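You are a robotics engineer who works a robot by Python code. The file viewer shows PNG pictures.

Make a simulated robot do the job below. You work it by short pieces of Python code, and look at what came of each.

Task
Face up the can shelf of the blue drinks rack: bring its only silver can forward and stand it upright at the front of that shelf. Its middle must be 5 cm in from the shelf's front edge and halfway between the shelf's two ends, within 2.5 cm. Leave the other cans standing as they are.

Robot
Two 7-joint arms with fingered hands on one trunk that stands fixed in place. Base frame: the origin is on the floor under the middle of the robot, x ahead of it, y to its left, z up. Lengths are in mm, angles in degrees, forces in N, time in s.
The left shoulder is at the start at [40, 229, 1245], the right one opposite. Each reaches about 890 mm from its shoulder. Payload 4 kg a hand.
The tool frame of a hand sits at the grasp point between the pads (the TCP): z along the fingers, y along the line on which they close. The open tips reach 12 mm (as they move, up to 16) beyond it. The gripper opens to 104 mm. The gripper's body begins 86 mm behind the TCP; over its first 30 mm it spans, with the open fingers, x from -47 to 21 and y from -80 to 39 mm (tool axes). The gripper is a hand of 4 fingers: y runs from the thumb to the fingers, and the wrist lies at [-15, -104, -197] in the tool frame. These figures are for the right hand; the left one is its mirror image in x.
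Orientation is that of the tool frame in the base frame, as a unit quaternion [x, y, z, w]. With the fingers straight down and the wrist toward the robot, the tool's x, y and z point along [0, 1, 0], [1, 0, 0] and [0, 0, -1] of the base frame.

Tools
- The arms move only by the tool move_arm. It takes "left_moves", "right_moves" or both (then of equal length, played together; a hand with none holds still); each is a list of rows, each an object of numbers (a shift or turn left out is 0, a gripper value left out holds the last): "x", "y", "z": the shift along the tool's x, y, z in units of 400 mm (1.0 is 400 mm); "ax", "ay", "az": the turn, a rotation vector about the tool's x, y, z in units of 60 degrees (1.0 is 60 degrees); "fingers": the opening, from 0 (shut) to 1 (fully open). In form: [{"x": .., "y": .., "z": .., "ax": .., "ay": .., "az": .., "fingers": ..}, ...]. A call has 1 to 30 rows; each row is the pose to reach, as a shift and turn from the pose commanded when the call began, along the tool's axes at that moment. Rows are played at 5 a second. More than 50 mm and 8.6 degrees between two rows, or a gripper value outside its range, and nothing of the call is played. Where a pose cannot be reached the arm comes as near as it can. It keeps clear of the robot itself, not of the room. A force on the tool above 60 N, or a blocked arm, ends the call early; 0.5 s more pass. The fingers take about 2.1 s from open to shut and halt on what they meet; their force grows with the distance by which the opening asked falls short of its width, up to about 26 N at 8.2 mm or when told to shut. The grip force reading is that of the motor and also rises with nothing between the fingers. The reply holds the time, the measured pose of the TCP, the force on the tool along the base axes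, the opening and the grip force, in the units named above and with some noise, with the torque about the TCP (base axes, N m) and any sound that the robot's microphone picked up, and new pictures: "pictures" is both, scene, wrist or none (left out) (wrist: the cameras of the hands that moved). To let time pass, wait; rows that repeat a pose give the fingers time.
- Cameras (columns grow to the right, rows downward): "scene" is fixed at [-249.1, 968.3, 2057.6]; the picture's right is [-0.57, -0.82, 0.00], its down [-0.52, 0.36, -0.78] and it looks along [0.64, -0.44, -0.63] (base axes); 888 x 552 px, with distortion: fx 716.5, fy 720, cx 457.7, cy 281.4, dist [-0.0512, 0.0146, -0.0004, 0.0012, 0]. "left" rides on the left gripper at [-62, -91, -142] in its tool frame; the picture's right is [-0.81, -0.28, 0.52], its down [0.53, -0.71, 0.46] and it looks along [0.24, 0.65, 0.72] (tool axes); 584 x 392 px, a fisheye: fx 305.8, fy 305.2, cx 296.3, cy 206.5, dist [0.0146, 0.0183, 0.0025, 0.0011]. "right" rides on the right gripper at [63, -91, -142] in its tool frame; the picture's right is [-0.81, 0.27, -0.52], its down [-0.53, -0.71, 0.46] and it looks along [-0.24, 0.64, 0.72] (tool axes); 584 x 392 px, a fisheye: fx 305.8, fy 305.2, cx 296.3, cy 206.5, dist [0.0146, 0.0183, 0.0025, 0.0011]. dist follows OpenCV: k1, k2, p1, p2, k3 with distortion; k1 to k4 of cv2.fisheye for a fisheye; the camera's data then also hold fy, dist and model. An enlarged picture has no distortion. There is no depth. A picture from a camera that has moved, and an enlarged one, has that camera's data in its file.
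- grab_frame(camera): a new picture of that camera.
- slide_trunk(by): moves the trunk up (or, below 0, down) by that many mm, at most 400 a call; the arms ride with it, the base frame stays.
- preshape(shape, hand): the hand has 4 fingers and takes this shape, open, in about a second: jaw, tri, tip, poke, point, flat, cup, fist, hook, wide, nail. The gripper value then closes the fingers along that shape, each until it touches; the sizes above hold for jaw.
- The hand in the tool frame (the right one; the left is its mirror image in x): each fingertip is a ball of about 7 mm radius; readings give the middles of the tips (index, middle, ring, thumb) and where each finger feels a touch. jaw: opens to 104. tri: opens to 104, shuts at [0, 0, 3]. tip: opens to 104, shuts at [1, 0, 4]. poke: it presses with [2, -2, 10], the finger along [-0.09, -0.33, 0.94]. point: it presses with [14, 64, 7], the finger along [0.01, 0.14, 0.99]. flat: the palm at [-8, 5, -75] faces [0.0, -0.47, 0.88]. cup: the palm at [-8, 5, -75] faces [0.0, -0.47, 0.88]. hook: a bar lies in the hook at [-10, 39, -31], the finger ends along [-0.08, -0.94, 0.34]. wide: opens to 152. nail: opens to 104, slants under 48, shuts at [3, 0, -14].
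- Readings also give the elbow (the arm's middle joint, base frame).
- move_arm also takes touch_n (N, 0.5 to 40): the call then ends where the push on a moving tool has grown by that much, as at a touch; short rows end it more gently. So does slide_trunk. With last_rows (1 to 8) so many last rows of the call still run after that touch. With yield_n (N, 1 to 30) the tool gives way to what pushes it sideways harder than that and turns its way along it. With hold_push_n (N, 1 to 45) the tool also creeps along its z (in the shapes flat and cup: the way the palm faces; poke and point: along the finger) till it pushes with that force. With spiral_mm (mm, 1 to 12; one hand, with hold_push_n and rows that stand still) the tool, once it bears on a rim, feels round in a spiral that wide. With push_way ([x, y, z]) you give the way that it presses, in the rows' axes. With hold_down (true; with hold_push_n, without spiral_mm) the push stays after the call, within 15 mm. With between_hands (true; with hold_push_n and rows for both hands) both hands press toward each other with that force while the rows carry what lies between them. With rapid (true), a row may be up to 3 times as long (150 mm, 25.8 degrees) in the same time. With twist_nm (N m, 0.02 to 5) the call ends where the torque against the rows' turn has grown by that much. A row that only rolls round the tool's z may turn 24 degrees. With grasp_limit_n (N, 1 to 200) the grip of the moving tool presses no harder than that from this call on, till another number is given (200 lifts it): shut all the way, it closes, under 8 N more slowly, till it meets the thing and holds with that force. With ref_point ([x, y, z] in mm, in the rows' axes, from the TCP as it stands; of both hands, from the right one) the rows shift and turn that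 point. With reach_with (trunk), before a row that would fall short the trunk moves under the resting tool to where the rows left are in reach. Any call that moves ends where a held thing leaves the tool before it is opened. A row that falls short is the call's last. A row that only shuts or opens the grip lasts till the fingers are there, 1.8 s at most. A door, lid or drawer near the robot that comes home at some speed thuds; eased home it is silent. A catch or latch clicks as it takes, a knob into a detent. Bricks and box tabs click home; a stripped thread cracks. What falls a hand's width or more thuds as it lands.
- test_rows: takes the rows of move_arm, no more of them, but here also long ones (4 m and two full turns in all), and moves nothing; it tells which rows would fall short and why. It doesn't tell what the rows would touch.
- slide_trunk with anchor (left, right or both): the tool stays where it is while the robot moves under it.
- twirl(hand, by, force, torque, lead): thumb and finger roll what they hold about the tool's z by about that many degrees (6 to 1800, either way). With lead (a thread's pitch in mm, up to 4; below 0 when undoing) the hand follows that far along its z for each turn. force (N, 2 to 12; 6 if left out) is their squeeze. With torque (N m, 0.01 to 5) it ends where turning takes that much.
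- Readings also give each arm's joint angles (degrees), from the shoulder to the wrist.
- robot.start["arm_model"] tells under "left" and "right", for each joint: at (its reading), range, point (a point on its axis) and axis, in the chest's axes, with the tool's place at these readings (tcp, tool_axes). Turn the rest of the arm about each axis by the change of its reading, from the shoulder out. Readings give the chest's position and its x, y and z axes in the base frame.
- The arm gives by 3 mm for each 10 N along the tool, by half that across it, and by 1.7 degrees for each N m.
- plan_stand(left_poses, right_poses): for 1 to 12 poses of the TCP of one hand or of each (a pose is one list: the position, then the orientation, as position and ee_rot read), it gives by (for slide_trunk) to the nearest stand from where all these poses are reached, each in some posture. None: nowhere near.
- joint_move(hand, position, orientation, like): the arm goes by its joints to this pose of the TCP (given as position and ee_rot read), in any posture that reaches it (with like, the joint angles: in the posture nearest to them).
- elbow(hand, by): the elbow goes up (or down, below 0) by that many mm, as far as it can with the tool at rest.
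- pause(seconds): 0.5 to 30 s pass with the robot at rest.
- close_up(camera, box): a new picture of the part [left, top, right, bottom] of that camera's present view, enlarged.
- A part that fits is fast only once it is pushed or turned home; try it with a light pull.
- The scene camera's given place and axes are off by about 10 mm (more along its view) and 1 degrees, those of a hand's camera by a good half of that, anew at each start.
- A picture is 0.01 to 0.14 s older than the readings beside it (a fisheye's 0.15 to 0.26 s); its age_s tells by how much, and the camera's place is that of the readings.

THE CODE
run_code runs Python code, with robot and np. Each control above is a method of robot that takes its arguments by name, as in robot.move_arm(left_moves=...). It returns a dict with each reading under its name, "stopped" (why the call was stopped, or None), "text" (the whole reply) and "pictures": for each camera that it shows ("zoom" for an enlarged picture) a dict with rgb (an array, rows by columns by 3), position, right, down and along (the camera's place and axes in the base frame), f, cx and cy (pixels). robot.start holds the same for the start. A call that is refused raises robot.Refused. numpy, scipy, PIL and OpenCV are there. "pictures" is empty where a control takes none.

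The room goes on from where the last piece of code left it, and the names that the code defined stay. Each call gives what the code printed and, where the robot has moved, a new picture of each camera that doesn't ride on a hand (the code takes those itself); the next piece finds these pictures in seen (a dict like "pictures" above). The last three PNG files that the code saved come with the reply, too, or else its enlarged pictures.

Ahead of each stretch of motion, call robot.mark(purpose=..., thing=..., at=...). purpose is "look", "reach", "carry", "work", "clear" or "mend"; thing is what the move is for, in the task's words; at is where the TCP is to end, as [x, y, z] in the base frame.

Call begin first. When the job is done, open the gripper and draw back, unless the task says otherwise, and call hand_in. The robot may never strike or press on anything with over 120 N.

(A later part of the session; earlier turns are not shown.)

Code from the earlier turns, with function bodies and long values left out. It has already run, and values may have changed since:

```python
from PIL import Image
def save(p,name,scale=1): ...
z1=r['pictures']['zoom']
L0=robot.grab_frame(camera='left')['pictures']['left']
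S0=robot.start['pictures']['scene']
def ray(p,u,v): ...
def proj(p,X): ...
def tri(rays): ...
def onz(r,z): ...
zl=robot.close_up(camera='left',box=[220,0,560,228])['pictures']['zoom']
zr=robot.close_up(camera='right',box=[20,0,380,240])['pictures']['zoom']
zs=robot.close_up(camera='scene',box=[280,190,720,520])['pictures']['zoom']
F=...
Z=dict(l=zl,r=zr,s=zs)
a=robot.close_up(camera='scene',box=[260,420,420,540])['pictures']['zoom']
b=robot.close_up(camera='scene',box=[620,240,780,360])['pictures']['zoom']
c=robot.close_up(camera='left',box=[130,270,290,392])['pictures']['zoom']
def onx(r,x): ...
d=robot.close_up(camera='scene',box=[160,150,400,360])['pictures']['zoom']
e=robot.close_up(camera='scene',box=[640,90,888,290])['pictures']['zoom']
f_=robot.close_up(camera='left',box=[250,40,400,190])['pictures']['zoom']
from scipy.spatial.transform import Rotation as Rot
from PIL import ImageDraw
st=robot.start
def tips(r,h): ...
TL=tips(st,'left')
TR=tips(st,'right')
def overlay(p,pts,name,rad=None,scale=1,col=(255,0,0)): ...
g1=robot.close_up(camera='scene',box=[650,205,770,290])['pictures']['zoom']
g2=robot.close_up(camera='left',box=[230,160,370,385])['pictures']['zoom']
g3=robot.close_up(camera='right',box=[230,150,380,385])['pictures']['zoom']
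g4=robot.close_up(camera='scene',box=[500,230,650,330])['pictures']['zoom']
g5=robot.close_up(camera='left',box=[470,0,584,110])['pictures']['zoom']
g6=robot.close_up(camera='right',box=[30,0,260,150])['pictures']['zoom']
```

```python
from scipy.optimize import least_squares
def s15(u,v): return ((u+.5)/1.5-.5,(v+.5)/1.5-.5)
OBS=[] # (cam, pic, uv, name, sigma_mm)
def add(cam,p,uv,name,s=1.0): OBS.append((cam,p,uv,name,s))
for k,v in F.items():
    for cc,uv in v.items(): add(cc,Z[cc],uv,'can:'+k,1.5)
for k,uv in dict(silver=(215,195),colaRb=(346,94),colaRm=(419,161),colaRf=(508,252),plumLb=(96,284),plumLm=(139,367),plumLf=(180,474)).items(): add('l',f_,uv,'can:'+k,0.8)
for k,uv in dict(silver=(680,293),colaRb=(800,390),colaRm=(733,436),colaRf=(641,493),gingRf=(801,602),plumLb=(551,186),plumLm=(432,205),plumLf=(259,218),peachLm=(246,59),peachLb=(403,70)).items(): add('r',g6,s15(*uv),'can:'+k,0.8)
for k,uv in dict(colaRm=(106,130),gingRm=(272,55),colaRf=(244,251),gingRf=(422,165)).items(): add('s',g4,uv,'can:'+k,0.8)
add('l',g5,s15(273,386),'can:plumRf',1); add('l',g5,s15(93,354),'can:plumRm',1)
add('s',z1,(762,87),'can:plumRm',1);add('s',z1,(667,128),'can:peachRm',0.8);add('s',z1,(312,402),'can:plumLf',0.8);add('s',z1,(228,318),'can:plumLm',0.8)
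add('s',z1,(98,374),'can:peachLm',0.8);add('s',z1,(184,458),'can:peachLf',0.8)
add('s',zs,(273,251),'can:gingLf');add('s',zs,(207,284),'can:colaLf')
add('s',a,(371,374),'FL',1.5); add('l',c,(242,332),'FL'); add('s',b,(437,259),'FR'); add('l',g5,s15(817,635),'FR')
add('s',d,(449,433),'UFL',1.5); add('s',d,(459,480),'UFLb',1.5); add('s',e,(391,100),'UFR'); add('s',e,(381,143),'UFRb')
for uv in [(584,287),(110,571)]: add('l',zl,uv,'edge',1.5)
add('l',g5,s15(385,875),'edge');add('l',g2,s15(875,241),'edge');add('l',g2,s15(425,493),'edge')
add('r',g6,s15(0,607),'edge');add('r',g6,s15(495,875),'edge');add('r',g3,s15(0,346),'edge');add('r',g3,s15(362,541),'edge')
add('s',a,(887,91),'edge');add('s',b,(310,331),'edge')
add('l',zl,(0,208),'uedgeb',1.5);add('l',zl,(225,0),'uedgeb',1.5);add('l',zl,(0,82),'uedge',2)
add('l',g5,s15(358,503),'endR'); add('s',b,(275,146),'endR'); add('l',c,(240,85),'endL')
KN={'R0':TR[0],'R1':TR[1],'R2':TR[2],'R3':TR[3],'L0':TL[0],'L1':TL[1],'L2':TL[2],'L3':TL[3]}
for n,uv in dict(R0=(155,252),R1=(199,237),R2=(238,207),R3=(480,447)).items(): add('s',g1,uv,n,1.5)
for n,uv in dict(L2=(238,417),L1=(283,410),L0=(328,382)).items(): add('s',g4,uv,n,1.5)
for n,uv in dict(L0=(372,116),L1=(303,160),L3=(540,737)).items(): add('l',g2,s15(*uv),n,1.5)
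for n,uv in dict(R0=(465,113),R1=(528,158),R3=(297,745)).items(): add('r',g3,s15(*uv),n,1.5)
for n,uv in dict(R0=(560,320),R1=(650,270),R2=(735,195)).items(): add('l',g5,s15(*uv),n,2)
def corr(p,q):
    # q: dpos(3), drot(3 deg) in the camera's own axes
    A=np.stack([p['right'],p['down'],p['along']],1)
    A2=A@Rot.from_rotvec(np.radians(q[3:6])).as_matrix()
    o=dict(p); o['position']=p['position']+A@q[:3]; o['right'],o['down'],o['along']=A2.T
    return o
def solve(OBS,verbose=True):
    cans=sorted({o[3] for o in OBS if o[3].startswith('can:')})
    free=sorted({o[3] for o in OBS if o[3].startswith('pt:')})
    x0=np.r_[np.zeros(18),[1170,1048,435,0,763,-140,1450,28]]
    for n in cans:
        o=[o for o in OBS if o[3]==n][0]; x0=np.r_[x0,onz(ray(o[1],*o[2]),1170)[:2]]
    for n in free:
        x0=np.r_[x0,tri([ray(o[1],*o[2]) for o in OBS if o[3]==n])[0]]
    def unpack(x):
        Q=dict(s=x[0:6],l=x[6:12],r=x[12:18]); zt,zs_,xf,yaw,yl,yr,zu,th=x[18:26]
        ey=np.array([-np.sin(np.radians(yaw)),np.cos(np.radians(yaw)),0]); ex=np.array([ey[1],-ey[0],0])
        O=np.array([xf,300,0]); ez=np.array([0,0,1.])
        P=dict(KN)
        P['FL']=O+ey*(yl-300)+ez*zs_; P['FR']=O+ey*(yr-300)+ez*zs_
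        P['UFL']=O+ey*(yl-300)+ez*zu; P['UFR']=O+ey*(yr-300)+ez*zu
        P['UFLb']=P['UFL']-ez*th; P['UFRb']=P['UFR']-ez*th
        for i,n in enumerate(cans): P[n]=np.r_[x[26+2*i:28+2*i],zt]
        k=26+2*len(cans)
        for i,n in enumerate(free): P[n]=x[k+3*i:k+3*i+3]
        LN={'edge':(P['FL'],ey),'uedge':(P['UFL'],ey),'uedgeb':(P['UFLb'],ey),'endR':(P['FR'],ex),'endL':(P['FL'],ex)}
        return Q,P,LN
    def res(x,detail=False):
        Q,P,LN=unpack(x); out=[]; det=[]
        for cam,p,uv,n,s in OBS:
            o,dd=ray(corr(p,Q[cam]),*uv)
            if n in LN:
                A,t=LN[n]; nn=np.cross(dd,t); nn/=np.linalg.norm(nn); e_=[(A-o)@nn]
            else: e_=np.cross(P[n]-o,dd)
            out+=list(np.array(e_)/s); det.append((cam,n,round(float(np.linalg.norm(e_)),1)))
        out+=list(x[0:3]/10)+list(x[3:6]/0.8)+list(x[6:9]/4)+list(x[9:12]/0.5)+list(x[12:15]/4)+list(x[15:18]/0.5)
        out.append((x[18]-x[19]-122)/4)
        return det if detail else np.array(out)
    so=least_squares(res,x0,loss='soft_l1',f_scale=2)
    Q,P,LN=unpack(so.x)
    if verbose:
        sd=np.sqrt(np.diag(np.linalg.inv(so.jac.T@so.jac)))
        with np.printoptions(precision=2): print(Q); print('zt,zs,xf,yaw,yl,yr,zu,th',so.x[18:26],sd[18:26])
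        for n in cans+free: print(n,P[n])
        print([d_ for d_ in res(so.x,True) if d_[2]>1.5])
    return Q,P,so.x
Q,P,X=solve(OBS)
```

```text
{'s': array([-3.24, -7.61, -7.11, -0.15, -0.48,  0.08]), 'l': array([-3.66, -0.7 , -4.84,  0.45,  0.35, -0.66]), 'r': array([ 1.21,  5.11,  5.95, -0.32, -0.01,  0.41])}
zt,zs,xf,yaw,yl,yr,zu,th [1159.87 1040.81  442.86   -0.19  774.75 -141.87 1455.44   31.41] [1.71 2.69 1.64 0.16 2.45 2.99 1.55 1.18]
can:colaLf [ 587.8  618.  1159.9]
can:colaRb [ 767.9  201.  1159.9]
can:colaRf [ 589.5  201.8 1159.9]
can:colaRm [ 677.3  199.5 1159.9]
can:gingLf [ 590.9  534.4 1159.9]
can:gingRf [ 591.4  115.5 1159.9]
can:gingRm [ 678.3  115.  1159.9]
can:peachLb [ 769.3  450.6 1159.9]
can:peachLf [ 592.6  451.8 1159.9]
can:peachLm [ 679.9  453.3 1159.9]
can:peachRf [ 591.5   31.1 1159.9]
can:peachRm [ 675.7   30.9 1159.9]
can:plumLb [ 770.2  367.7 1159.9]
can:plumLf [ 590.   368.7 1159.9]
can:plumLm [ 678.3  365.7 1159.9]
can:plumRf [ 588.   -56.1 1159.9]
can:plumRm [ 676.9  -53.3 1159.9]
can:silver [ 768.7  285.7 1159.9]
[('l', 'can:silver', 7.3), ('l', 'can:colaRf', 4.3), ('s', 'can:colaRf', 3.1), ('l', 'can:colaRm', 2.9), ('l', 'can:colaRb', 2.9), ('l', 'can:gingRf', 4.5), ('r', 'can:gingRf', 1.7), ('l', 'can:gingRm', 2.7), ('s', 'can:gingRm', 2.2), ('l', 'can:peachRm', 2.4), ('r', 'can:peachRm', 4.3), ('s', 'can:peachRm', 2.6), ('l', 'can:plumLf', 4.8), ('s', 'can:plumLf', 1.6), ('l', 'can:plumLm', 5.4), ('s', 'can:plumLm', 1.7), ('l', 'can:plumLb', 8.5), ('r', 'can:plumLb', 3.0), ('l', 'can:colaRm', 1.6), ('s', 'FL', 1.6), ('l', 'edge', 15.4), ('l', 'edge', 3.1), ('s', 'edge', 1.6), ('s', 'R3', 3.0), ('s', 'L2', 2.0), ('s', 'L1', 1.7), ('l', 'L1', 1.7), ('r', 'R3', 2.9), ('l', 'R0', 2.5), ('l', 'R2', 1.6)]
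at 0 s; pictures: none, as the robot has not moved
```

```python
def circ(C,r,n=36): 
    t=np.linspace(0,2*np.pi,n); return np.array(C)+np.stack([r*np.cos(t),r*np.sin(t),0*t],1)
def drawmodel(p,q,name,scale=1,extra=[],P_=None):
    P_=P_ or P
    pc=corr(p,q)
    im=Image.fromarray(p['rgb']).copy()
    if scale!=1: im=im.resize((int(im.width*scale),int(im.height*scale)),Image.LANCZOS)
    dr=ImageDraw.Draw(im)
    def pl(pts,col):
        pts=np.array(pts); ok=(pts-pc['position'])@pc['along']>20
        if ok.sum()<2: return
        uv=(proj(pc,pts[ok])+.5)*scale-.5; dr.line([tuple(x) for x in uv],fill=col)
    for n,C in P_.items():
        if n.startswith('can:'):
            pl(circ(C,27),(255,0,0))
            if n in('can:silver','can:plumLf','can:colaRf'): pl(circ([C[0],C[1],P_['FL'][2]+8],33),(255,255,0))
    for A,B in (('FL','FR'),('UFL','UFR'),('UFLb','UFRb')): pl(np.linspace(P_[A],P_[B],60),(0,255,0))
    for A in ('FL','FR'): pl(np.linspace(P_[A],P_[A]+[380,0,0],30),(0,255,0))
    for e_ in extra: pl(e_,(0,255,255))
    im.save(name)
drawmodel(zl,Q['l'],'o1.png',1.5); drawmodel(f_,Q['l'],'o2.png',1.5); drawmodel(L0,Q['l'],'o3.png',2)
for p in (zl,f_,g5,g2,c,zr,g6,g3): print(p['f'],p['cx'],p['cy'],p['rgb'].shape)
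```

```text
349.3 104.2 463.8 (584, 584, 3)
1018.0 179.0 638.9 (584, 584, 3)
616.6 -404.6 759.7 (584, 584, 3)
706.9 281.7 110.3 (584, 584, 3)
875.0 602.2 -137.0 (584, 584, 3)
321.1 478.1 447.1 (584, 584, 3)
457.8 639.0 583.2 (584, 584, 3)
674.5 268.9 129.1 (584, 584, 3)
at 0 s; pictures: o1.png, o2.png, o3.png
```

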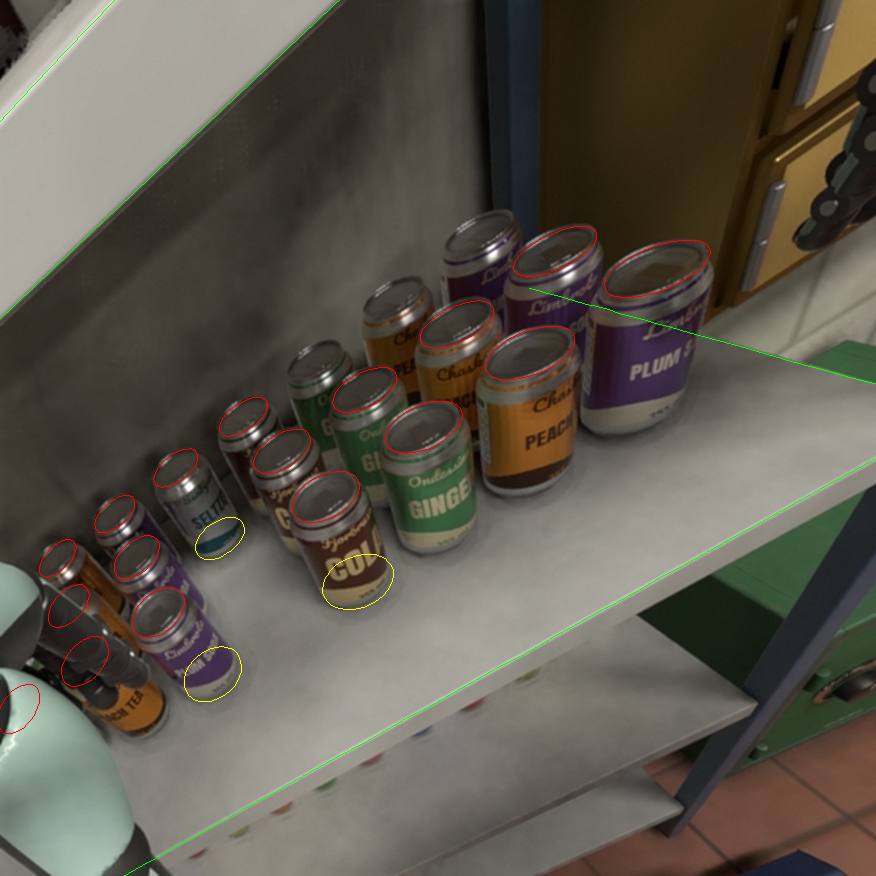

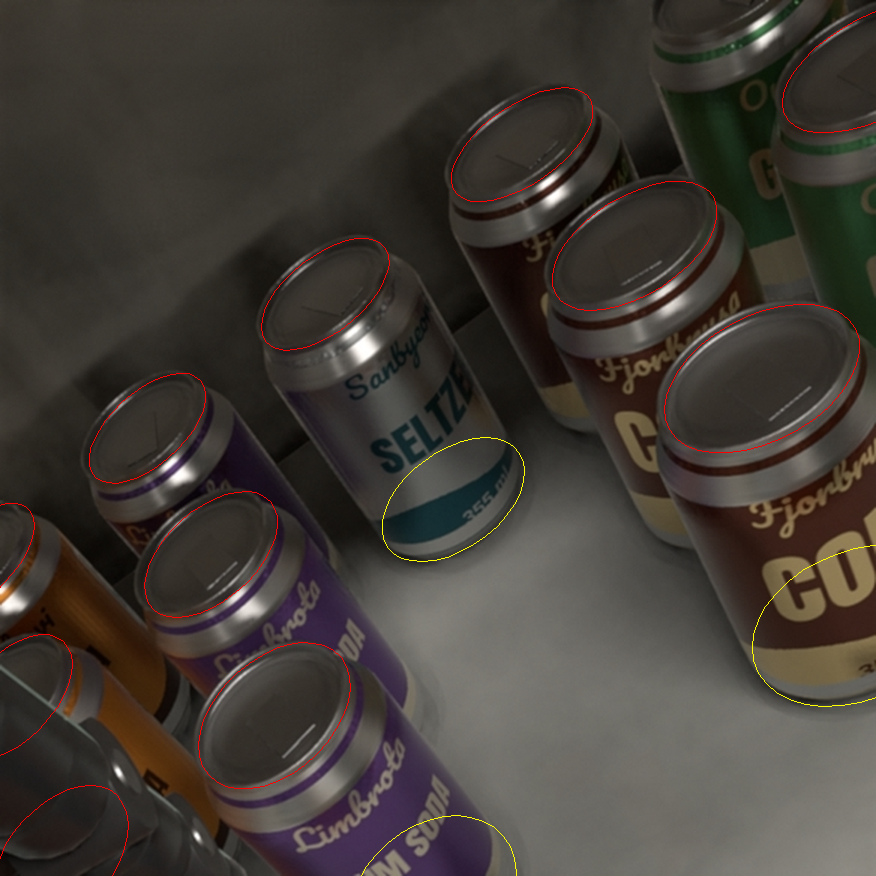

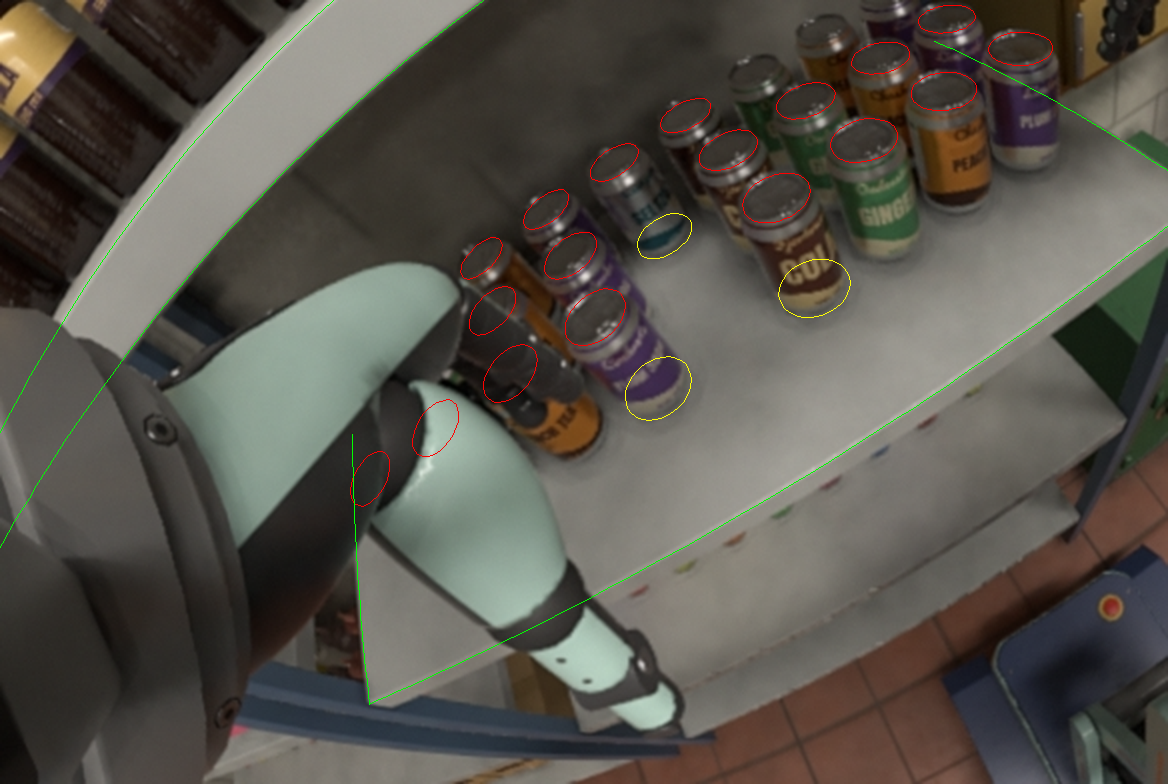

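```python
OBS=[o for o in OBS if not (o[1] is zl and (o[3] in('edge',) or o[3] in('can:silver','can:plumLb','can:plumLm','can:plumLf','can:colaRf','can:colaRm','can:colaRb','can:gingRf','can:gingRm')))]
add('l',zl,s15(425,427),'can:gingRf',1.5); add('l',zl,s15(365,391),'can:gingRm',1.5)
Q,P,X=solve(OBS)
fc=corr(f_,Q['l'])
for uv in [(325,205),(190,295),s15(283,458),s15(120,583)]: print('back edge',onz(ray(fc,*uv),X[19]))
dc=corr(d,Q['s']); print('upper back-left corner',onz(ray(dc,183,62),X[24]), onz(ray(dc,268,38),X[24]))
w1=robot.close_up(camera='left',box=[110,0,400,170])['pictures']['zoom']
w2=robot.close_up(camera='right',box=[200,0,520,150])['pictures']['zoom']
w3=robot.close_up(camera='scene',box=[150,0,450,200])['pictures']['zoom']
def boost(p,name,g=2.2,scale=1.5):
    im=Image.fromarray(np.clip(p['rgb'].astype(float)*g,0,255).astype('uint8')); im=im.resize((int(im.width*scale),int(im.height*scale)),Image.LANCZOS); im.save(name)
boost(w1,'w1.png');boost(w2,'w2.png');boost(w3,'w3.png',2,1)
```

```text
{'s': array([-2.71, -7.62, -9.28, -0.14, -0.52,  0.11]), 'l': array([-3.78, -0.47, -4.31,  0.45,  0.4 , -0.7 ]), 'r': array([ 1.26,  5.13,  5.68, -0.32,  0.02,  0.44])}
zt,zs,xf,yaw,yl,yr,zu,th [1159.9  1039.5   443.55   -0.22  775.31 -143.09 1455.18   31.53] [1.72 2.67 1.62 0.16 2.47 2.94 1.54 1.18]
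can:colaLf [ 588.4  618.6 1159.9]
can:colaRb [ 768.8  201.  1159.9]
can:colaRf [ 590.1  201.8 1159.9]
can:colaRm [ 678.1  199.7 1159.9]
can:gingLf [ 591.4  535.  1159.9]
can:gingRf [ 591.9  115.2 1159.9]
can:gingRm [ 678.9  115.1 1159.9]
can:peachLb [ 770.3  451.1 1159.9]
can:peachLf [ 593.1  452.2 1159.9]
can:peachLm [ 680.7  453.7 1159.9]
can:peachRf [ 591.7   31.1 1159.9]
can:peachRm [ 676.1   30.8 1159.9]
can:plumLb [ 771.2  368.2 1159.9]
can:plumLf [ 590.5  368.9 1159.9]
can:plumLm [ 679.   365.9 1159.9]
can:plumRf [ 588.   -55.8 1159.9]
can:plumRm [ 677.1  -53.2 1159.9]
can:silver [ 769.5  285.7 1159.9]
[('s', 'can:colaRf', 3.0), ('s', 'can:gingRm', 2.2), ('l', 'can:peachRm', 2.1), ('r', 'can:peachRm', 4.1), ('s', 'can:peachRm', 2.6), ('s', 'can:plumLf', 1.6), ('s', 'can:plumLm', 1.7), ('r', 'can:plumLb', 3.0), ('s', 'R3', 3.0), ('s', 'L2', 1.9), ('r', 'R1', 1.6), ('r', 'R3', 3.0), ('l', 'R0', 2.8), ('l', 'R1', 1.6), ('l', 'R2', 1.9), ('l', 'can:gingRf', 2.2), ('l', 'can:gingRm', 2.0)]
back edge [ 880.8  223.8 1039.5]
back edge [ 891.2  335.2 1039.5]
back edge [ 881.8  339.8 1039.5]
back edge [ 878.9  439.8 1039.5]
upper back-left corner [ 875.9  770.6 1455.2] [ 874.   715.2 1455.2]
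at 0 s; pictures: w1.png, w2.png, w3.png
```

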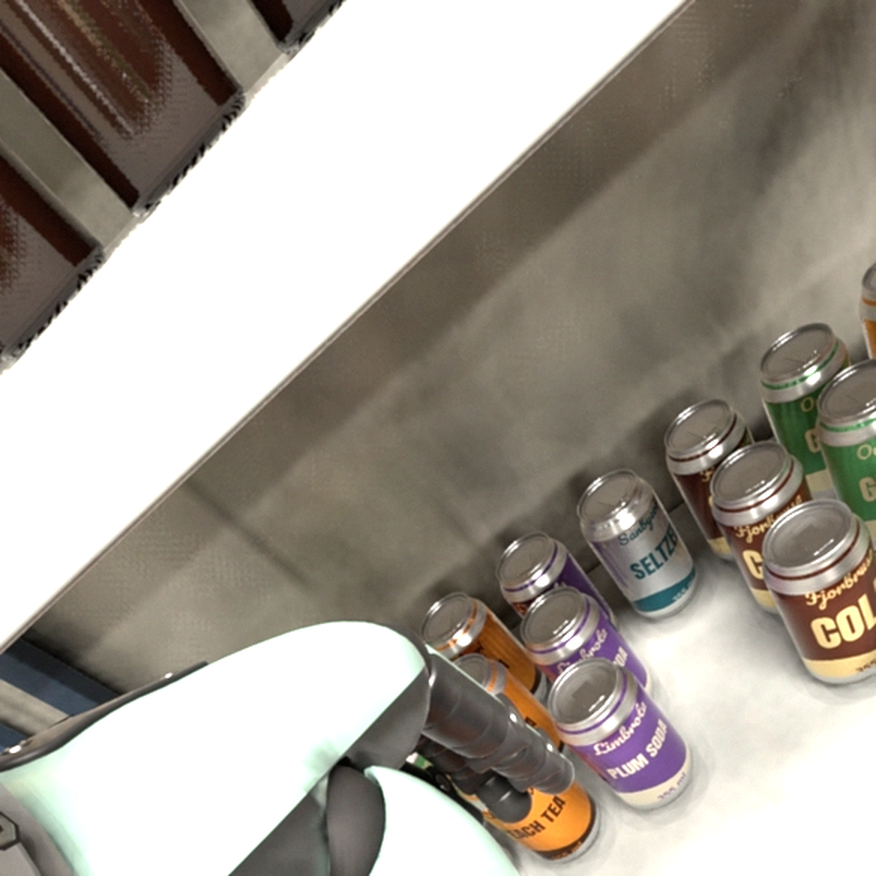

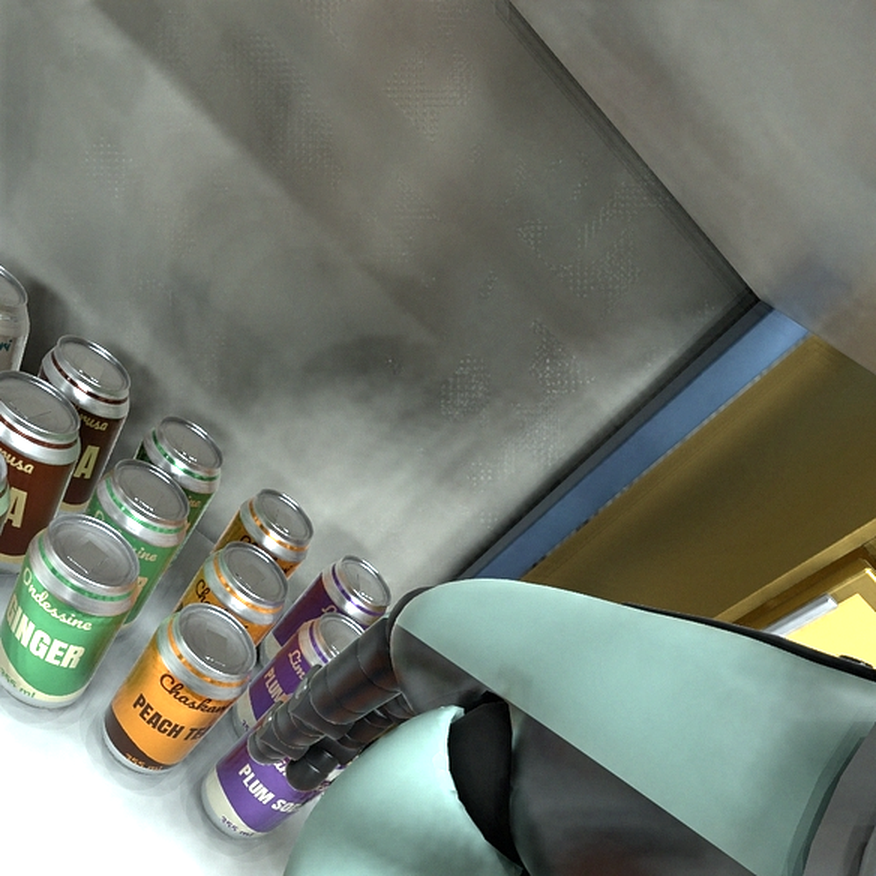

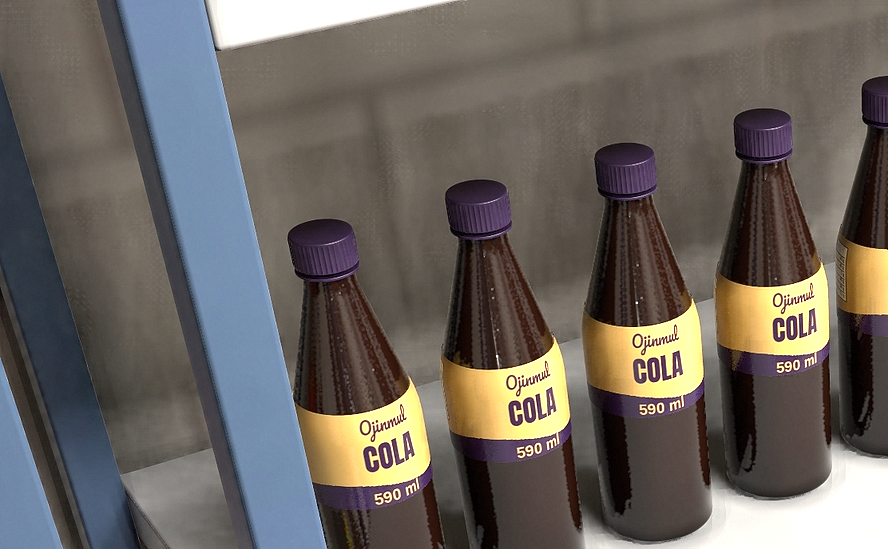

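```python
AM=st['arm_model']
def fk(h,q,r=None):
    r=r or st
    m=AM[h]; C=np.array(r['chest position']); CA=np.array(r['chest axes']).T
    R=np.eye(3); t=np.zeros(3); pts=[]; axs=[]
    for i in range(7):
        p=R@np.array(m['point'][i])+t; ax=R@np.array(m['axis'][i]); ax/=np.linalg.norm(ax)
        pts.append(p); axs.append(ax)
        Ri=Rot.from_rotvec(ax*np.radians(q[i]-m['at'][i])).as_matrix()
        R=Ri@R; t=Ri@(t-p)+p
    tcp=R@np.array(m['tcp'])+t; TA=R@np.array(m['tool_axes']).T
    return C+np.array(pts)@CA.T, np.array(axs)@CA.T, C+CA@tcp, CA@TA
for h in('left','right'):
    pts,axs,tcp,TA=fk(h,st[h+'_joint angles']); print(h,pts,tcp,st[h+'_position'])
    with np.printoptions(precision=3): print(axs,TA)
def cyl(C,ax,r,l0,l1):
    u=np.cross(ax,[0.1,0.2,1]);u/=np.linalg.norm(u);v=np.cross(ax,u);t=np.linspace(0,2*np.pi,30)
    return [C+ax*l+r*(np.outer(np.cos(t),u)+np.outer(np.sin(t),v)) for l in (l0,l1)]
ex=[]
for h in('left','right'):
    pts,axs,tcp,TA=fk(h,st[h+'_joint angles'])
    ex+=cyl(pts[5],axs[5],30,-40,40)
    fa=pts[5]-pts[3]; 
    ex+=cyl(pts[5],-axs[4]*np.sign(axs[4]@fa),58,100,150)
    ex+=[np.array([pts[1],pts[3],pts[4],pts[5],pts[6],tcp])]
k1=robot.close_up(camera='scene',box=[500,200,800,552])['pictures']['zoom']
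drawmodel(k1,Q['s'],'k1.png',1.4,ex); drawmodel(e,Q['s'],'k2.png',1.2,ex)
```

```text
left [[  39.9  157.1 1245.2]
 [  39.9  228.1 1245.2]
 [  25.5  327.9 1267.8]
 [  10.9  558.2 1344.1]
 [  77.4  513.9 1412.9]
 [ 201.6  373.6 1517.3]
 [ 235.2  373.7 1473.9]] [ 308.7  359.3 1321.5] [326.7, 360.0, 1317.6]
[[ 0.    -1.     0.   ]
 [ 0.843  0.     0.537]
 [ 0.139 -0.966 -0.218]
 [ 0.771  0.244 -0.589]
 [-0.579  0.654 -0.487]
 [-0.516 -0.756 -0.402]
 [-0.613 -0.002  0.79 ]] [[ 0.001  1.     0.014]
 [ 1.    -0.001  0.004]
 [ 0.004  0.014 -1.   ]]
right [[  39.9 -158.8 1245.2]
 [  39.9 -229.7 1245.2]
 [ 109.5 -266.6 1312. ]
 [ 280.2 -324.2 1475.3]
 [ 288.5 -219.3 1482.1]
 [ 260.3   -8.7 1452.9]
 [ 294.    -8.8 1409.3]] [ 367.4    6.1 1257. ] [384.5, 6.0, 1252.1]
[[ 0.    -1.     0.   ]
 [ 0.692  0.    -0.722]
 [ 0.674 -0.357  0.647]
 [-0.69   0.008  0.724]
 [-0.131  0.982 -0.136]
 [-0.777 -0.187 -0.601]
 [ 0.612 -0.001 -0.791]] [[ 0.001  1.     0.013]
 [ 1.    -0.001 -0.001]
 [-0.001  0.013 -1.   ]]
at 0 s; pictures: k1.png, k2.png
```

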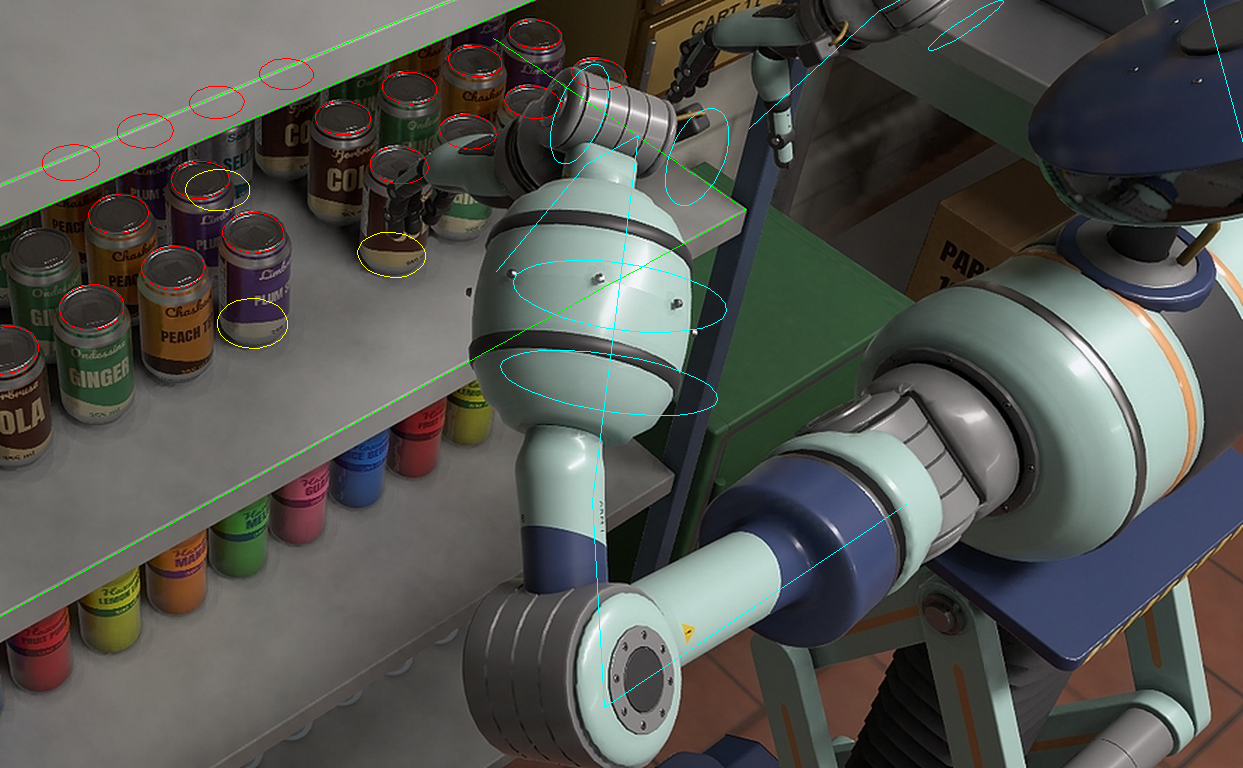

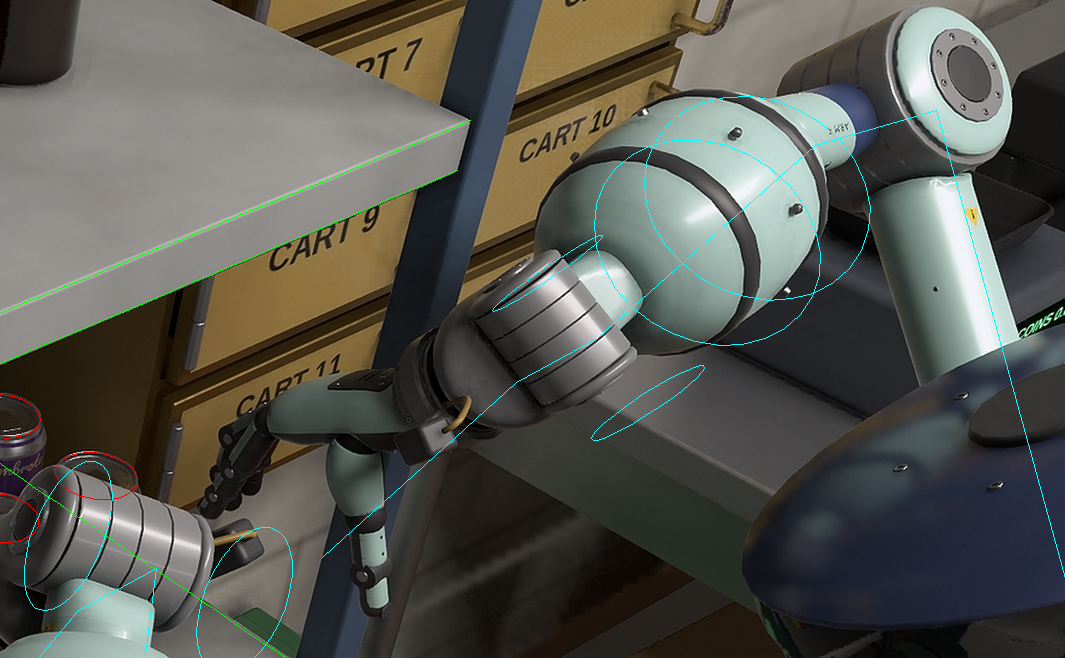

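```python
R_DOWN=np.array([[0,1,0],[1,0,0],[0,0,-1.]]).T
def Rt(th,yaw=0): return Rot.from_euler('z',yaw,degrees=True).as_matrix()@Rot.from_euler('y',-th,degrees=True).as_matrix()@R_DOWN
def mkrows(p0,R0,poses,fingers=None):
    rows=[]
    for i,(p,R) in enumerate(poses):
        s=R0.T@(np.array(p)-p0)/400; a=np.degrees(Rot.from_matrix(R0.T@R).as_rotvec())/60
        r=dict(x=s[0],y=s[1],z=s[2],ax=a[0],ay=a[1],az=a[2]); r={k:float(v) for k,v in r.items()}
        if fingers is not None: r['fingers']=float(fingers[i] if np.ndim(fingers) else fingers)
        rows.append(r)
    return rows
def bez(C,t):
    C=[np.array(c,float) for c in C]
    while len(C)>1: C=[(1-t)*a_+t*b_ for a_,b_ in zip(C[:-1],C[1:])]
    return C[0]
def ease(n): 
    t=np.arange(1,n+1)/n; return 0.35*t+0.65*(3*t**2-2*t**3)
cmdp=np.array(st['left_position']); cmdR=Rot.from_quat(st['left_ee_rot']).as_matrix()
C1=[np.r_[cmdp,0],[335,320,1230,10],[400,283,1176,22],[540,282,1176,22]]
W=[bez(C1,t) for t in ease(12)]
poses1=[(w[:3],Rt(w[3])) for w in W]
HS=[((15,-104,-197),45),((15,-70,-154),42),((15,-30,-110),38),((15,20,-75),32),((15,50,-50),22),((15,60,-20),15),((-62,-91,-142),25)]
def upclear(p,R):
    best=1e9
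    for cpt,r in HS:
        q=p+R@np.array(cpt); dx=max(443.5-q[0],0); dz=max(1423.6-q[2],0,q[2]-1455)
        best=min(best,np.hypot(dx,dz)-r)
    return best
for p,R in poses1: print(p,'wrist',p+R@np.array([15,-104,-197]),round(upclear(p,R)))
rows1=mkrows(cmdp,cmdR,poses1)
full=poses1+[(np.array([x,282,1176.]),Rt(22)) for x in (580,620,660,700,740)]+[(np.array([760,282,1168.]),Rt(18)),(np.array([767,282,1150.]),Rt(12)),(np.array([769,282,1130.]),Rt(6))]
t=robot.test_rows(left_moves=mkrows(cmdp,cmdR,full)); print(t['text'])
```

```text
[ 328.   355.  1306.8] wrist [ 219.7  370.  1501.4] 72
[ 331.3  347.4 1290.8] wrist [ 216.3  362.4 1481.6] 80
[ 337.6  337.9 1271.7] wrist [ 214.3  352.9 1457.2] 88
[ 348.1  327.3 1251.3] wrist [ 215.4  342.3 1430.3] 97
[ 363.4  316.5 1231.6] wrist [ 221.4  331.5 1403.2] 105
[ 384.   306.4 1214. ] wrist [ 233.2  321.4 1378. ] 113
[ 409.3  297.7 1199.5] wrist [ 251.2  312.7 1356.5] 119
[ 438.1  290.9 1188.7] wrist [ 274.6  305.9 1340. ] 120
[ 468.5  286.2 1181.7] wrist [ 301.3  301.2 1328.9] 113
[ 497.8  283.5 1177.8] wrist [ 328.6  298.5 1322.7] 103
[ 522.8  282.3 1176.3] wrist [ 352.7  297.3 1320.2] 93
[ 540.  282. 1176.] wrist [ 369.8  297.  1319.7] 82
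left hand would fall short: row 5, 6, 7, 8, 20 (row 5: joint 4 at its end (1 is at the shoulder); short by 8.0 mm and 1.0 degrees; another posture of the arm reaches the last pose; with reach_with the robot looks for a place from which the rows are in reach)
left fingertips at the last pose, as now bent (base frame): [[825.0, 277.0, 1133.0], [826.0, 294.0, 1132.0], [826.0, 311.0, 1136.0], [708.0, 283.0, 1122.0]]
at 0 s; pictures: scene
```

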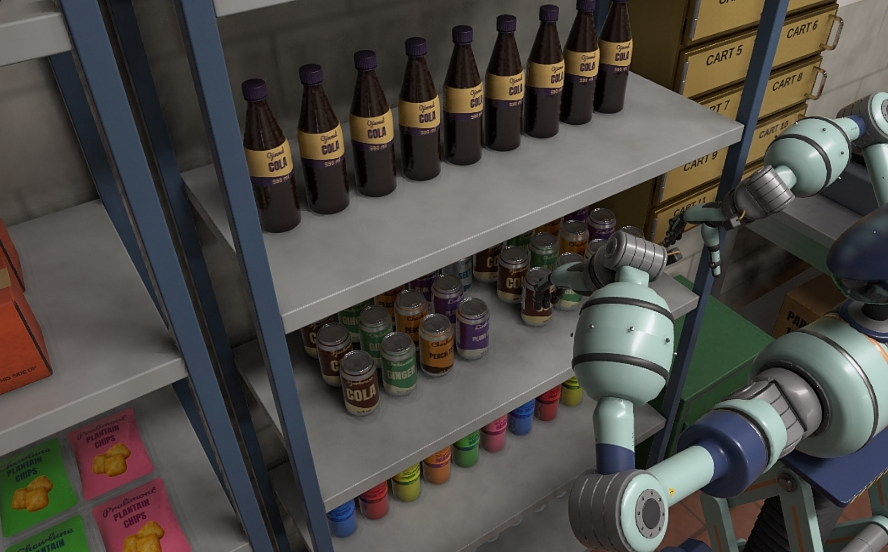

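```python
C1=[np.r_[cmdp,0],[375,335,1250,6],[440,288,1176,22],[545,282,1176,22]]
W=[bez(C1,t) for t in ease(12)]
poses1=[(w[:3],Rt(w[3])) for w in W]
for p,R in poses1: 
    w=p+R@np.array([15,-104,-197]); print(p,'wrist',w,round(upclear(p,R)),round(np.linalg.norm(w-[57,229,1245])))
mid=[(np.array([x,282,1176.]),Rt(22)) for x in (580,620,660,700,740)]+[(np.array([760,282,1168.]),Rt(20))]
for th in (6,9,12,15):
    full=poses1+mid+[(np.array([767,282,1150.]),Rt((20+th)/2)),(np.array([769,282,1130.]),Rt(th))]
    t=robot.test_rows(left_moves=mkrows(cmdp,cmdR,full)); print(th,t['text'])
print(t.keys())
```

```text
[ 332.9  356.7 1309.1] wrist [ 226.1  371.7 1504.6] 67 341
[ 342.7  351.3 1295.9] wrist [ 231.2  366.3 1488.7] 67 330
[ 356.   343.9 1279.1] wrist [ 237.6  358.9 1467.8] 68 315
[ 372.6  334.7 1260.1] wrist [ 245.5  349.7 1443. ] 73 299
[ 392.3  324.4 1240.3] wrist [ 255.5  339.4 1416.1] 83 284
[ 414.6  313.9 1221.5] wrist [ 268.2  328.9 1389.4] 94 275
[ 438.9  304.  1205. ] wrist [ 284.   319.  1365.1] 99 272
[ 464.4  295.7 1192.2] wrist [ 302.7  310.7 1345.4] 102 278
[ 489.6  289.4 1183.4] wrist [ 323.3  304.4 1331.6] 99 290
[ 512.8  285.2 1178.4] wrist [ 343.9  300.2 1323.6] 96 306
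[ 532.   283.  1176.4] wrist [ 362.   298.  1320.3] 87 322
[ 545.  282. 1176.] wrist [ 374.8  297.  1319.7] 80 333
6 left hand would fall short: row 20 (row 20: joint 1, 2 at its end (1 is at the shoulder); short by 16.0 mm and 5.0 degrees; another posture of the arm reaches the last pose; with reach_with the robot looks for a place from which the rows are in reach)
left fingertips at the last pose, as now bent (base frame): [[825.0, 277.0, 1133.0], [826.0, 294.0, 1132.0], [826.0, 311.0, 1136.0], [708.0, 283.0, 1122.0]]
9 left hand would fall short: row 20 (row 20: joint 1, 2 at its end (1 is at the shoulder); short by 11.0 mm and 3.0 degrees; another posture of the arm reaches the last pose; with reach_with the robot looks for a place from which the rows are in reach)
left fingertips at the last pose, as now bent (base frame): [[825.0, 277.0, 1136.0], [826.0, 294.0, 1135.0], [826.0, 311.0, 1139.0], [709.0, 283.0, 1119.0]]
12 left hand would fall short: row 20 (row 20: joint 1, 2 at its end (1 is at the shoulder); short by 3.0 mm and 1.0 degrees; another posture of the arm reaches the last pose; with reach_with the robot looks for a place from which the rows are in reach)
left fingertips at the last pose, as now bent (base frame): [[824.0, 277.0, 1139.0], [825.0, 294.0, 1138.0], [825.0, 311.0, 1142.0], [709.0, 283.0, 1116.0]]
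15 every row is in reach
left fingertips at the last pose, as now bent (base frame): [[824.0, 277.0, 1142.0], [825.0, 294.0, 1141.0], [825.0, 311.0, 1145.0], [710.0, 283.0, 1113.0]]
dict_keys(['stopped', 'text', 'every row is in reach', 'left fingertips at the last pose, as now bent (base frame)', 'pictures'])
at 0 s; pictures: scene
```

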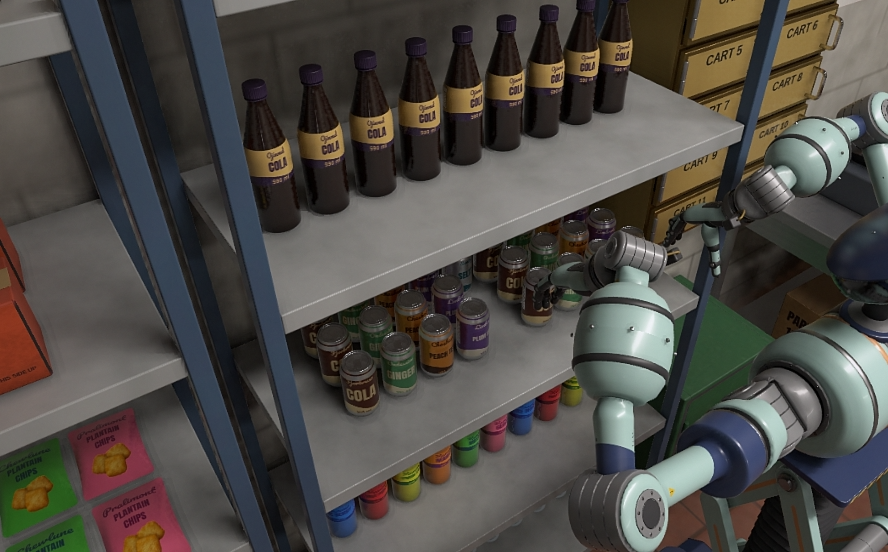

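```python
EX=Rot.from_euler('y',0.0136).as_matrix()
def fk2(h,q,r=None,dz=0):
    pts,axs,tcp,TA=fk(h,q,r)
    return pts@EX.T+[0,0,dz],axs@EX.T,EX@tcp+[0,0,dz],EX@TA
q0=np.array(st['left_joint angles']); print(fk2('left',q0)[2],fk2('right',st['right_joint angles'])[2])
rng=np.array(AM['left']['range'])
def ik(p,R,qi,ez=None,dz=0,w=1e-3):
    def f(q):
        pts,axs,tcp,TA=fk2('left',q,dz=dz)
        o=list(tcp-p)+list(200*Rot.from_matrix(TA@R.T).as_rotvec())+list(w*(q-qi))
        if ez is not None: o.append(0.1*(pts[3][2]-ez))
        return o
    s=least_squares(f,np.clip(qi,rng[:,0]+.1,rng[:,1]-.1),bounds=(rng[:,0],rng[:,1]))
    return s.x,np.linalg.norm(s.fun[:6])
qn=np.array([40,60,-30,120,110,-80,40.])
for name,p,R in [('pre',[470,284,1185],Rt(20)),('look',[545,282,1176],Rt(22)),('over',[750,282,1176],Rt(22)),('grasp',[769,282,1130],Rt(6)),('place',[493,313,1130],Rt(6))]:
    for ez in (1300,1250,1200,1150,1100):
        q,er=ik(np.array(p,float),R,qn,ez); pts=fk2('left',q)[0]
        print(name,ez,q,round(er,1),'elbow',pts[3])
```

```text
[ 326.7  359.3 1317.2] [ 384.4    6.1 1251.9]
pre 1300 [ 136.6   79.2 -117.6  142.2   56.7  -69.3   69.7] 0.0 elbow [ 130.2  561.5 1300. ]
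pre 1250 [ 85.6  79.3 -63.1 142.2  56.  -77.5  64. ] 0.0 elbow [ 148.4  561.5 1250. ]
pre 1200 [ 56.7  72.5 -30.6 142.2  54.4 -85.9  58.1] 0.0 elbow [ 169.3  552.1 1200. ]
pre 1150 [ 45.9  63.1 -15.9 142.2  51.8 -94.8  51.5] 0.0 elbow [ 193.4  531.4 1150. ]
pre 1100 [  41.7   51.5   -6.8  142.2   47.4 -104.4   43.2] 0.0 elbow [ 221.9  495.4 1100. ]
look 1300 [ 118.7   71.9 -106.4  130.3   49.5  -63.9   69.7] 0.0 elbow [ 179.9  546.5 1300. ]
look 1250 [ 89.4  71.9 -73.4 130.3  48.5 -71.2  62.8] 0.0 elbow [ 191.7  546.5 1250. ]
look 1200 [ 66.4  67.2 -46.6 130.3  46.6 -78.6  55.9] 0.0 elbow [ 205.6  537.1 1200. ]
look 1150 [ 52.9  59.3 -29.  130.3  43.7 -86.1  48.3] 0.0 elbow [ 221.8  516.9 1150. ]
look 1100 [ 45.5  49.  -16.7 130.3  39.2 -94.1  39.3] 0.0 elbow [ 241.1  482.5 1100. ]
over 1300 [104.2  47.  -98.1  83.7  56.  -48.3  52.4] 0.0 elbow [ 307.9  459.4 1300. ]
over 1250 [ 90.4  46.5 -76.7  83.7  50.1 -56.5  44.7] 0.0 elbow [ 315.3  457.8 1250. ]
over 1200 [ 77.7  42.5 -55.8  83.8  43.1 -64.3  36.2] 0.0 elbow [ 324.5  442.5 1200. ]
over 1150 [ 67.3  34.5 -35.5  83.8  34.1 -72.1  25.8] 0.0 elbow [ 336.1  408.8 1150. ]
over 1100 [ 59.6  18.4 -10.7  83.8  18.3 -80.5   8.2] 0.0 elbow [ 353.5  331.5 1100. ]
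grasp 1300 [102.6  36.1 -99.9  62.5  78.2 -53.8  32.5] 0.0 elbow [ 347.6  406.8 1300. ]
grasp 1250 [ 90.3  35.7 -75.3  62.5  63.5 -64.   28.4] 0.0 elbow [ 353.8  405.1 1250. ]
grasp 1200 [ 78.9  30.7 -49.9  62.5  47.6 -73.7  21.3] 0.0 elbow [ 362.3  383.9 1200. ]
grasp 1150 [ 69.3  17.7 -18.3  62.5  23.5 -83.6   7.2] 0.0 elbow [ 375.4  323.9 1150. ]
grasp 1100 [ 67.4   6.1   2.7  62.9   4.5 -86.7  -5.2] 0.7 elbow [ 383.2  266.3 1136.7]
place 1300 [ 129.4   76.4 -118.5  130.    66.7  -66.2   58.9] 0.0 elbow [ 149.6  556.6 1300. ]
place 1250 [ 89.2  77.4 -74.2 130.   64.5 -75.   54.7] 0.0 elbow [ 160.5  558.  1250. ]
place 1200 [ 59.3  72.3 -40.1 130.   61.6 -83.8  50.1] 0.0 elbow [ 174.3  550.3 1200. ]
place 1150 [ 45.8  63.9 -22.  130.   57.8 -92.9  44.8] 0.0 elbow [ 191.4  532.3 1150. ]
place 1100 [  39.9   53.3  -10.7  130.    52.4 -102.7   38. ] 0.0 elbow [ 212.8  500.8 1100. ]
at 0 s; pictures: none, as the robot has not moved
```

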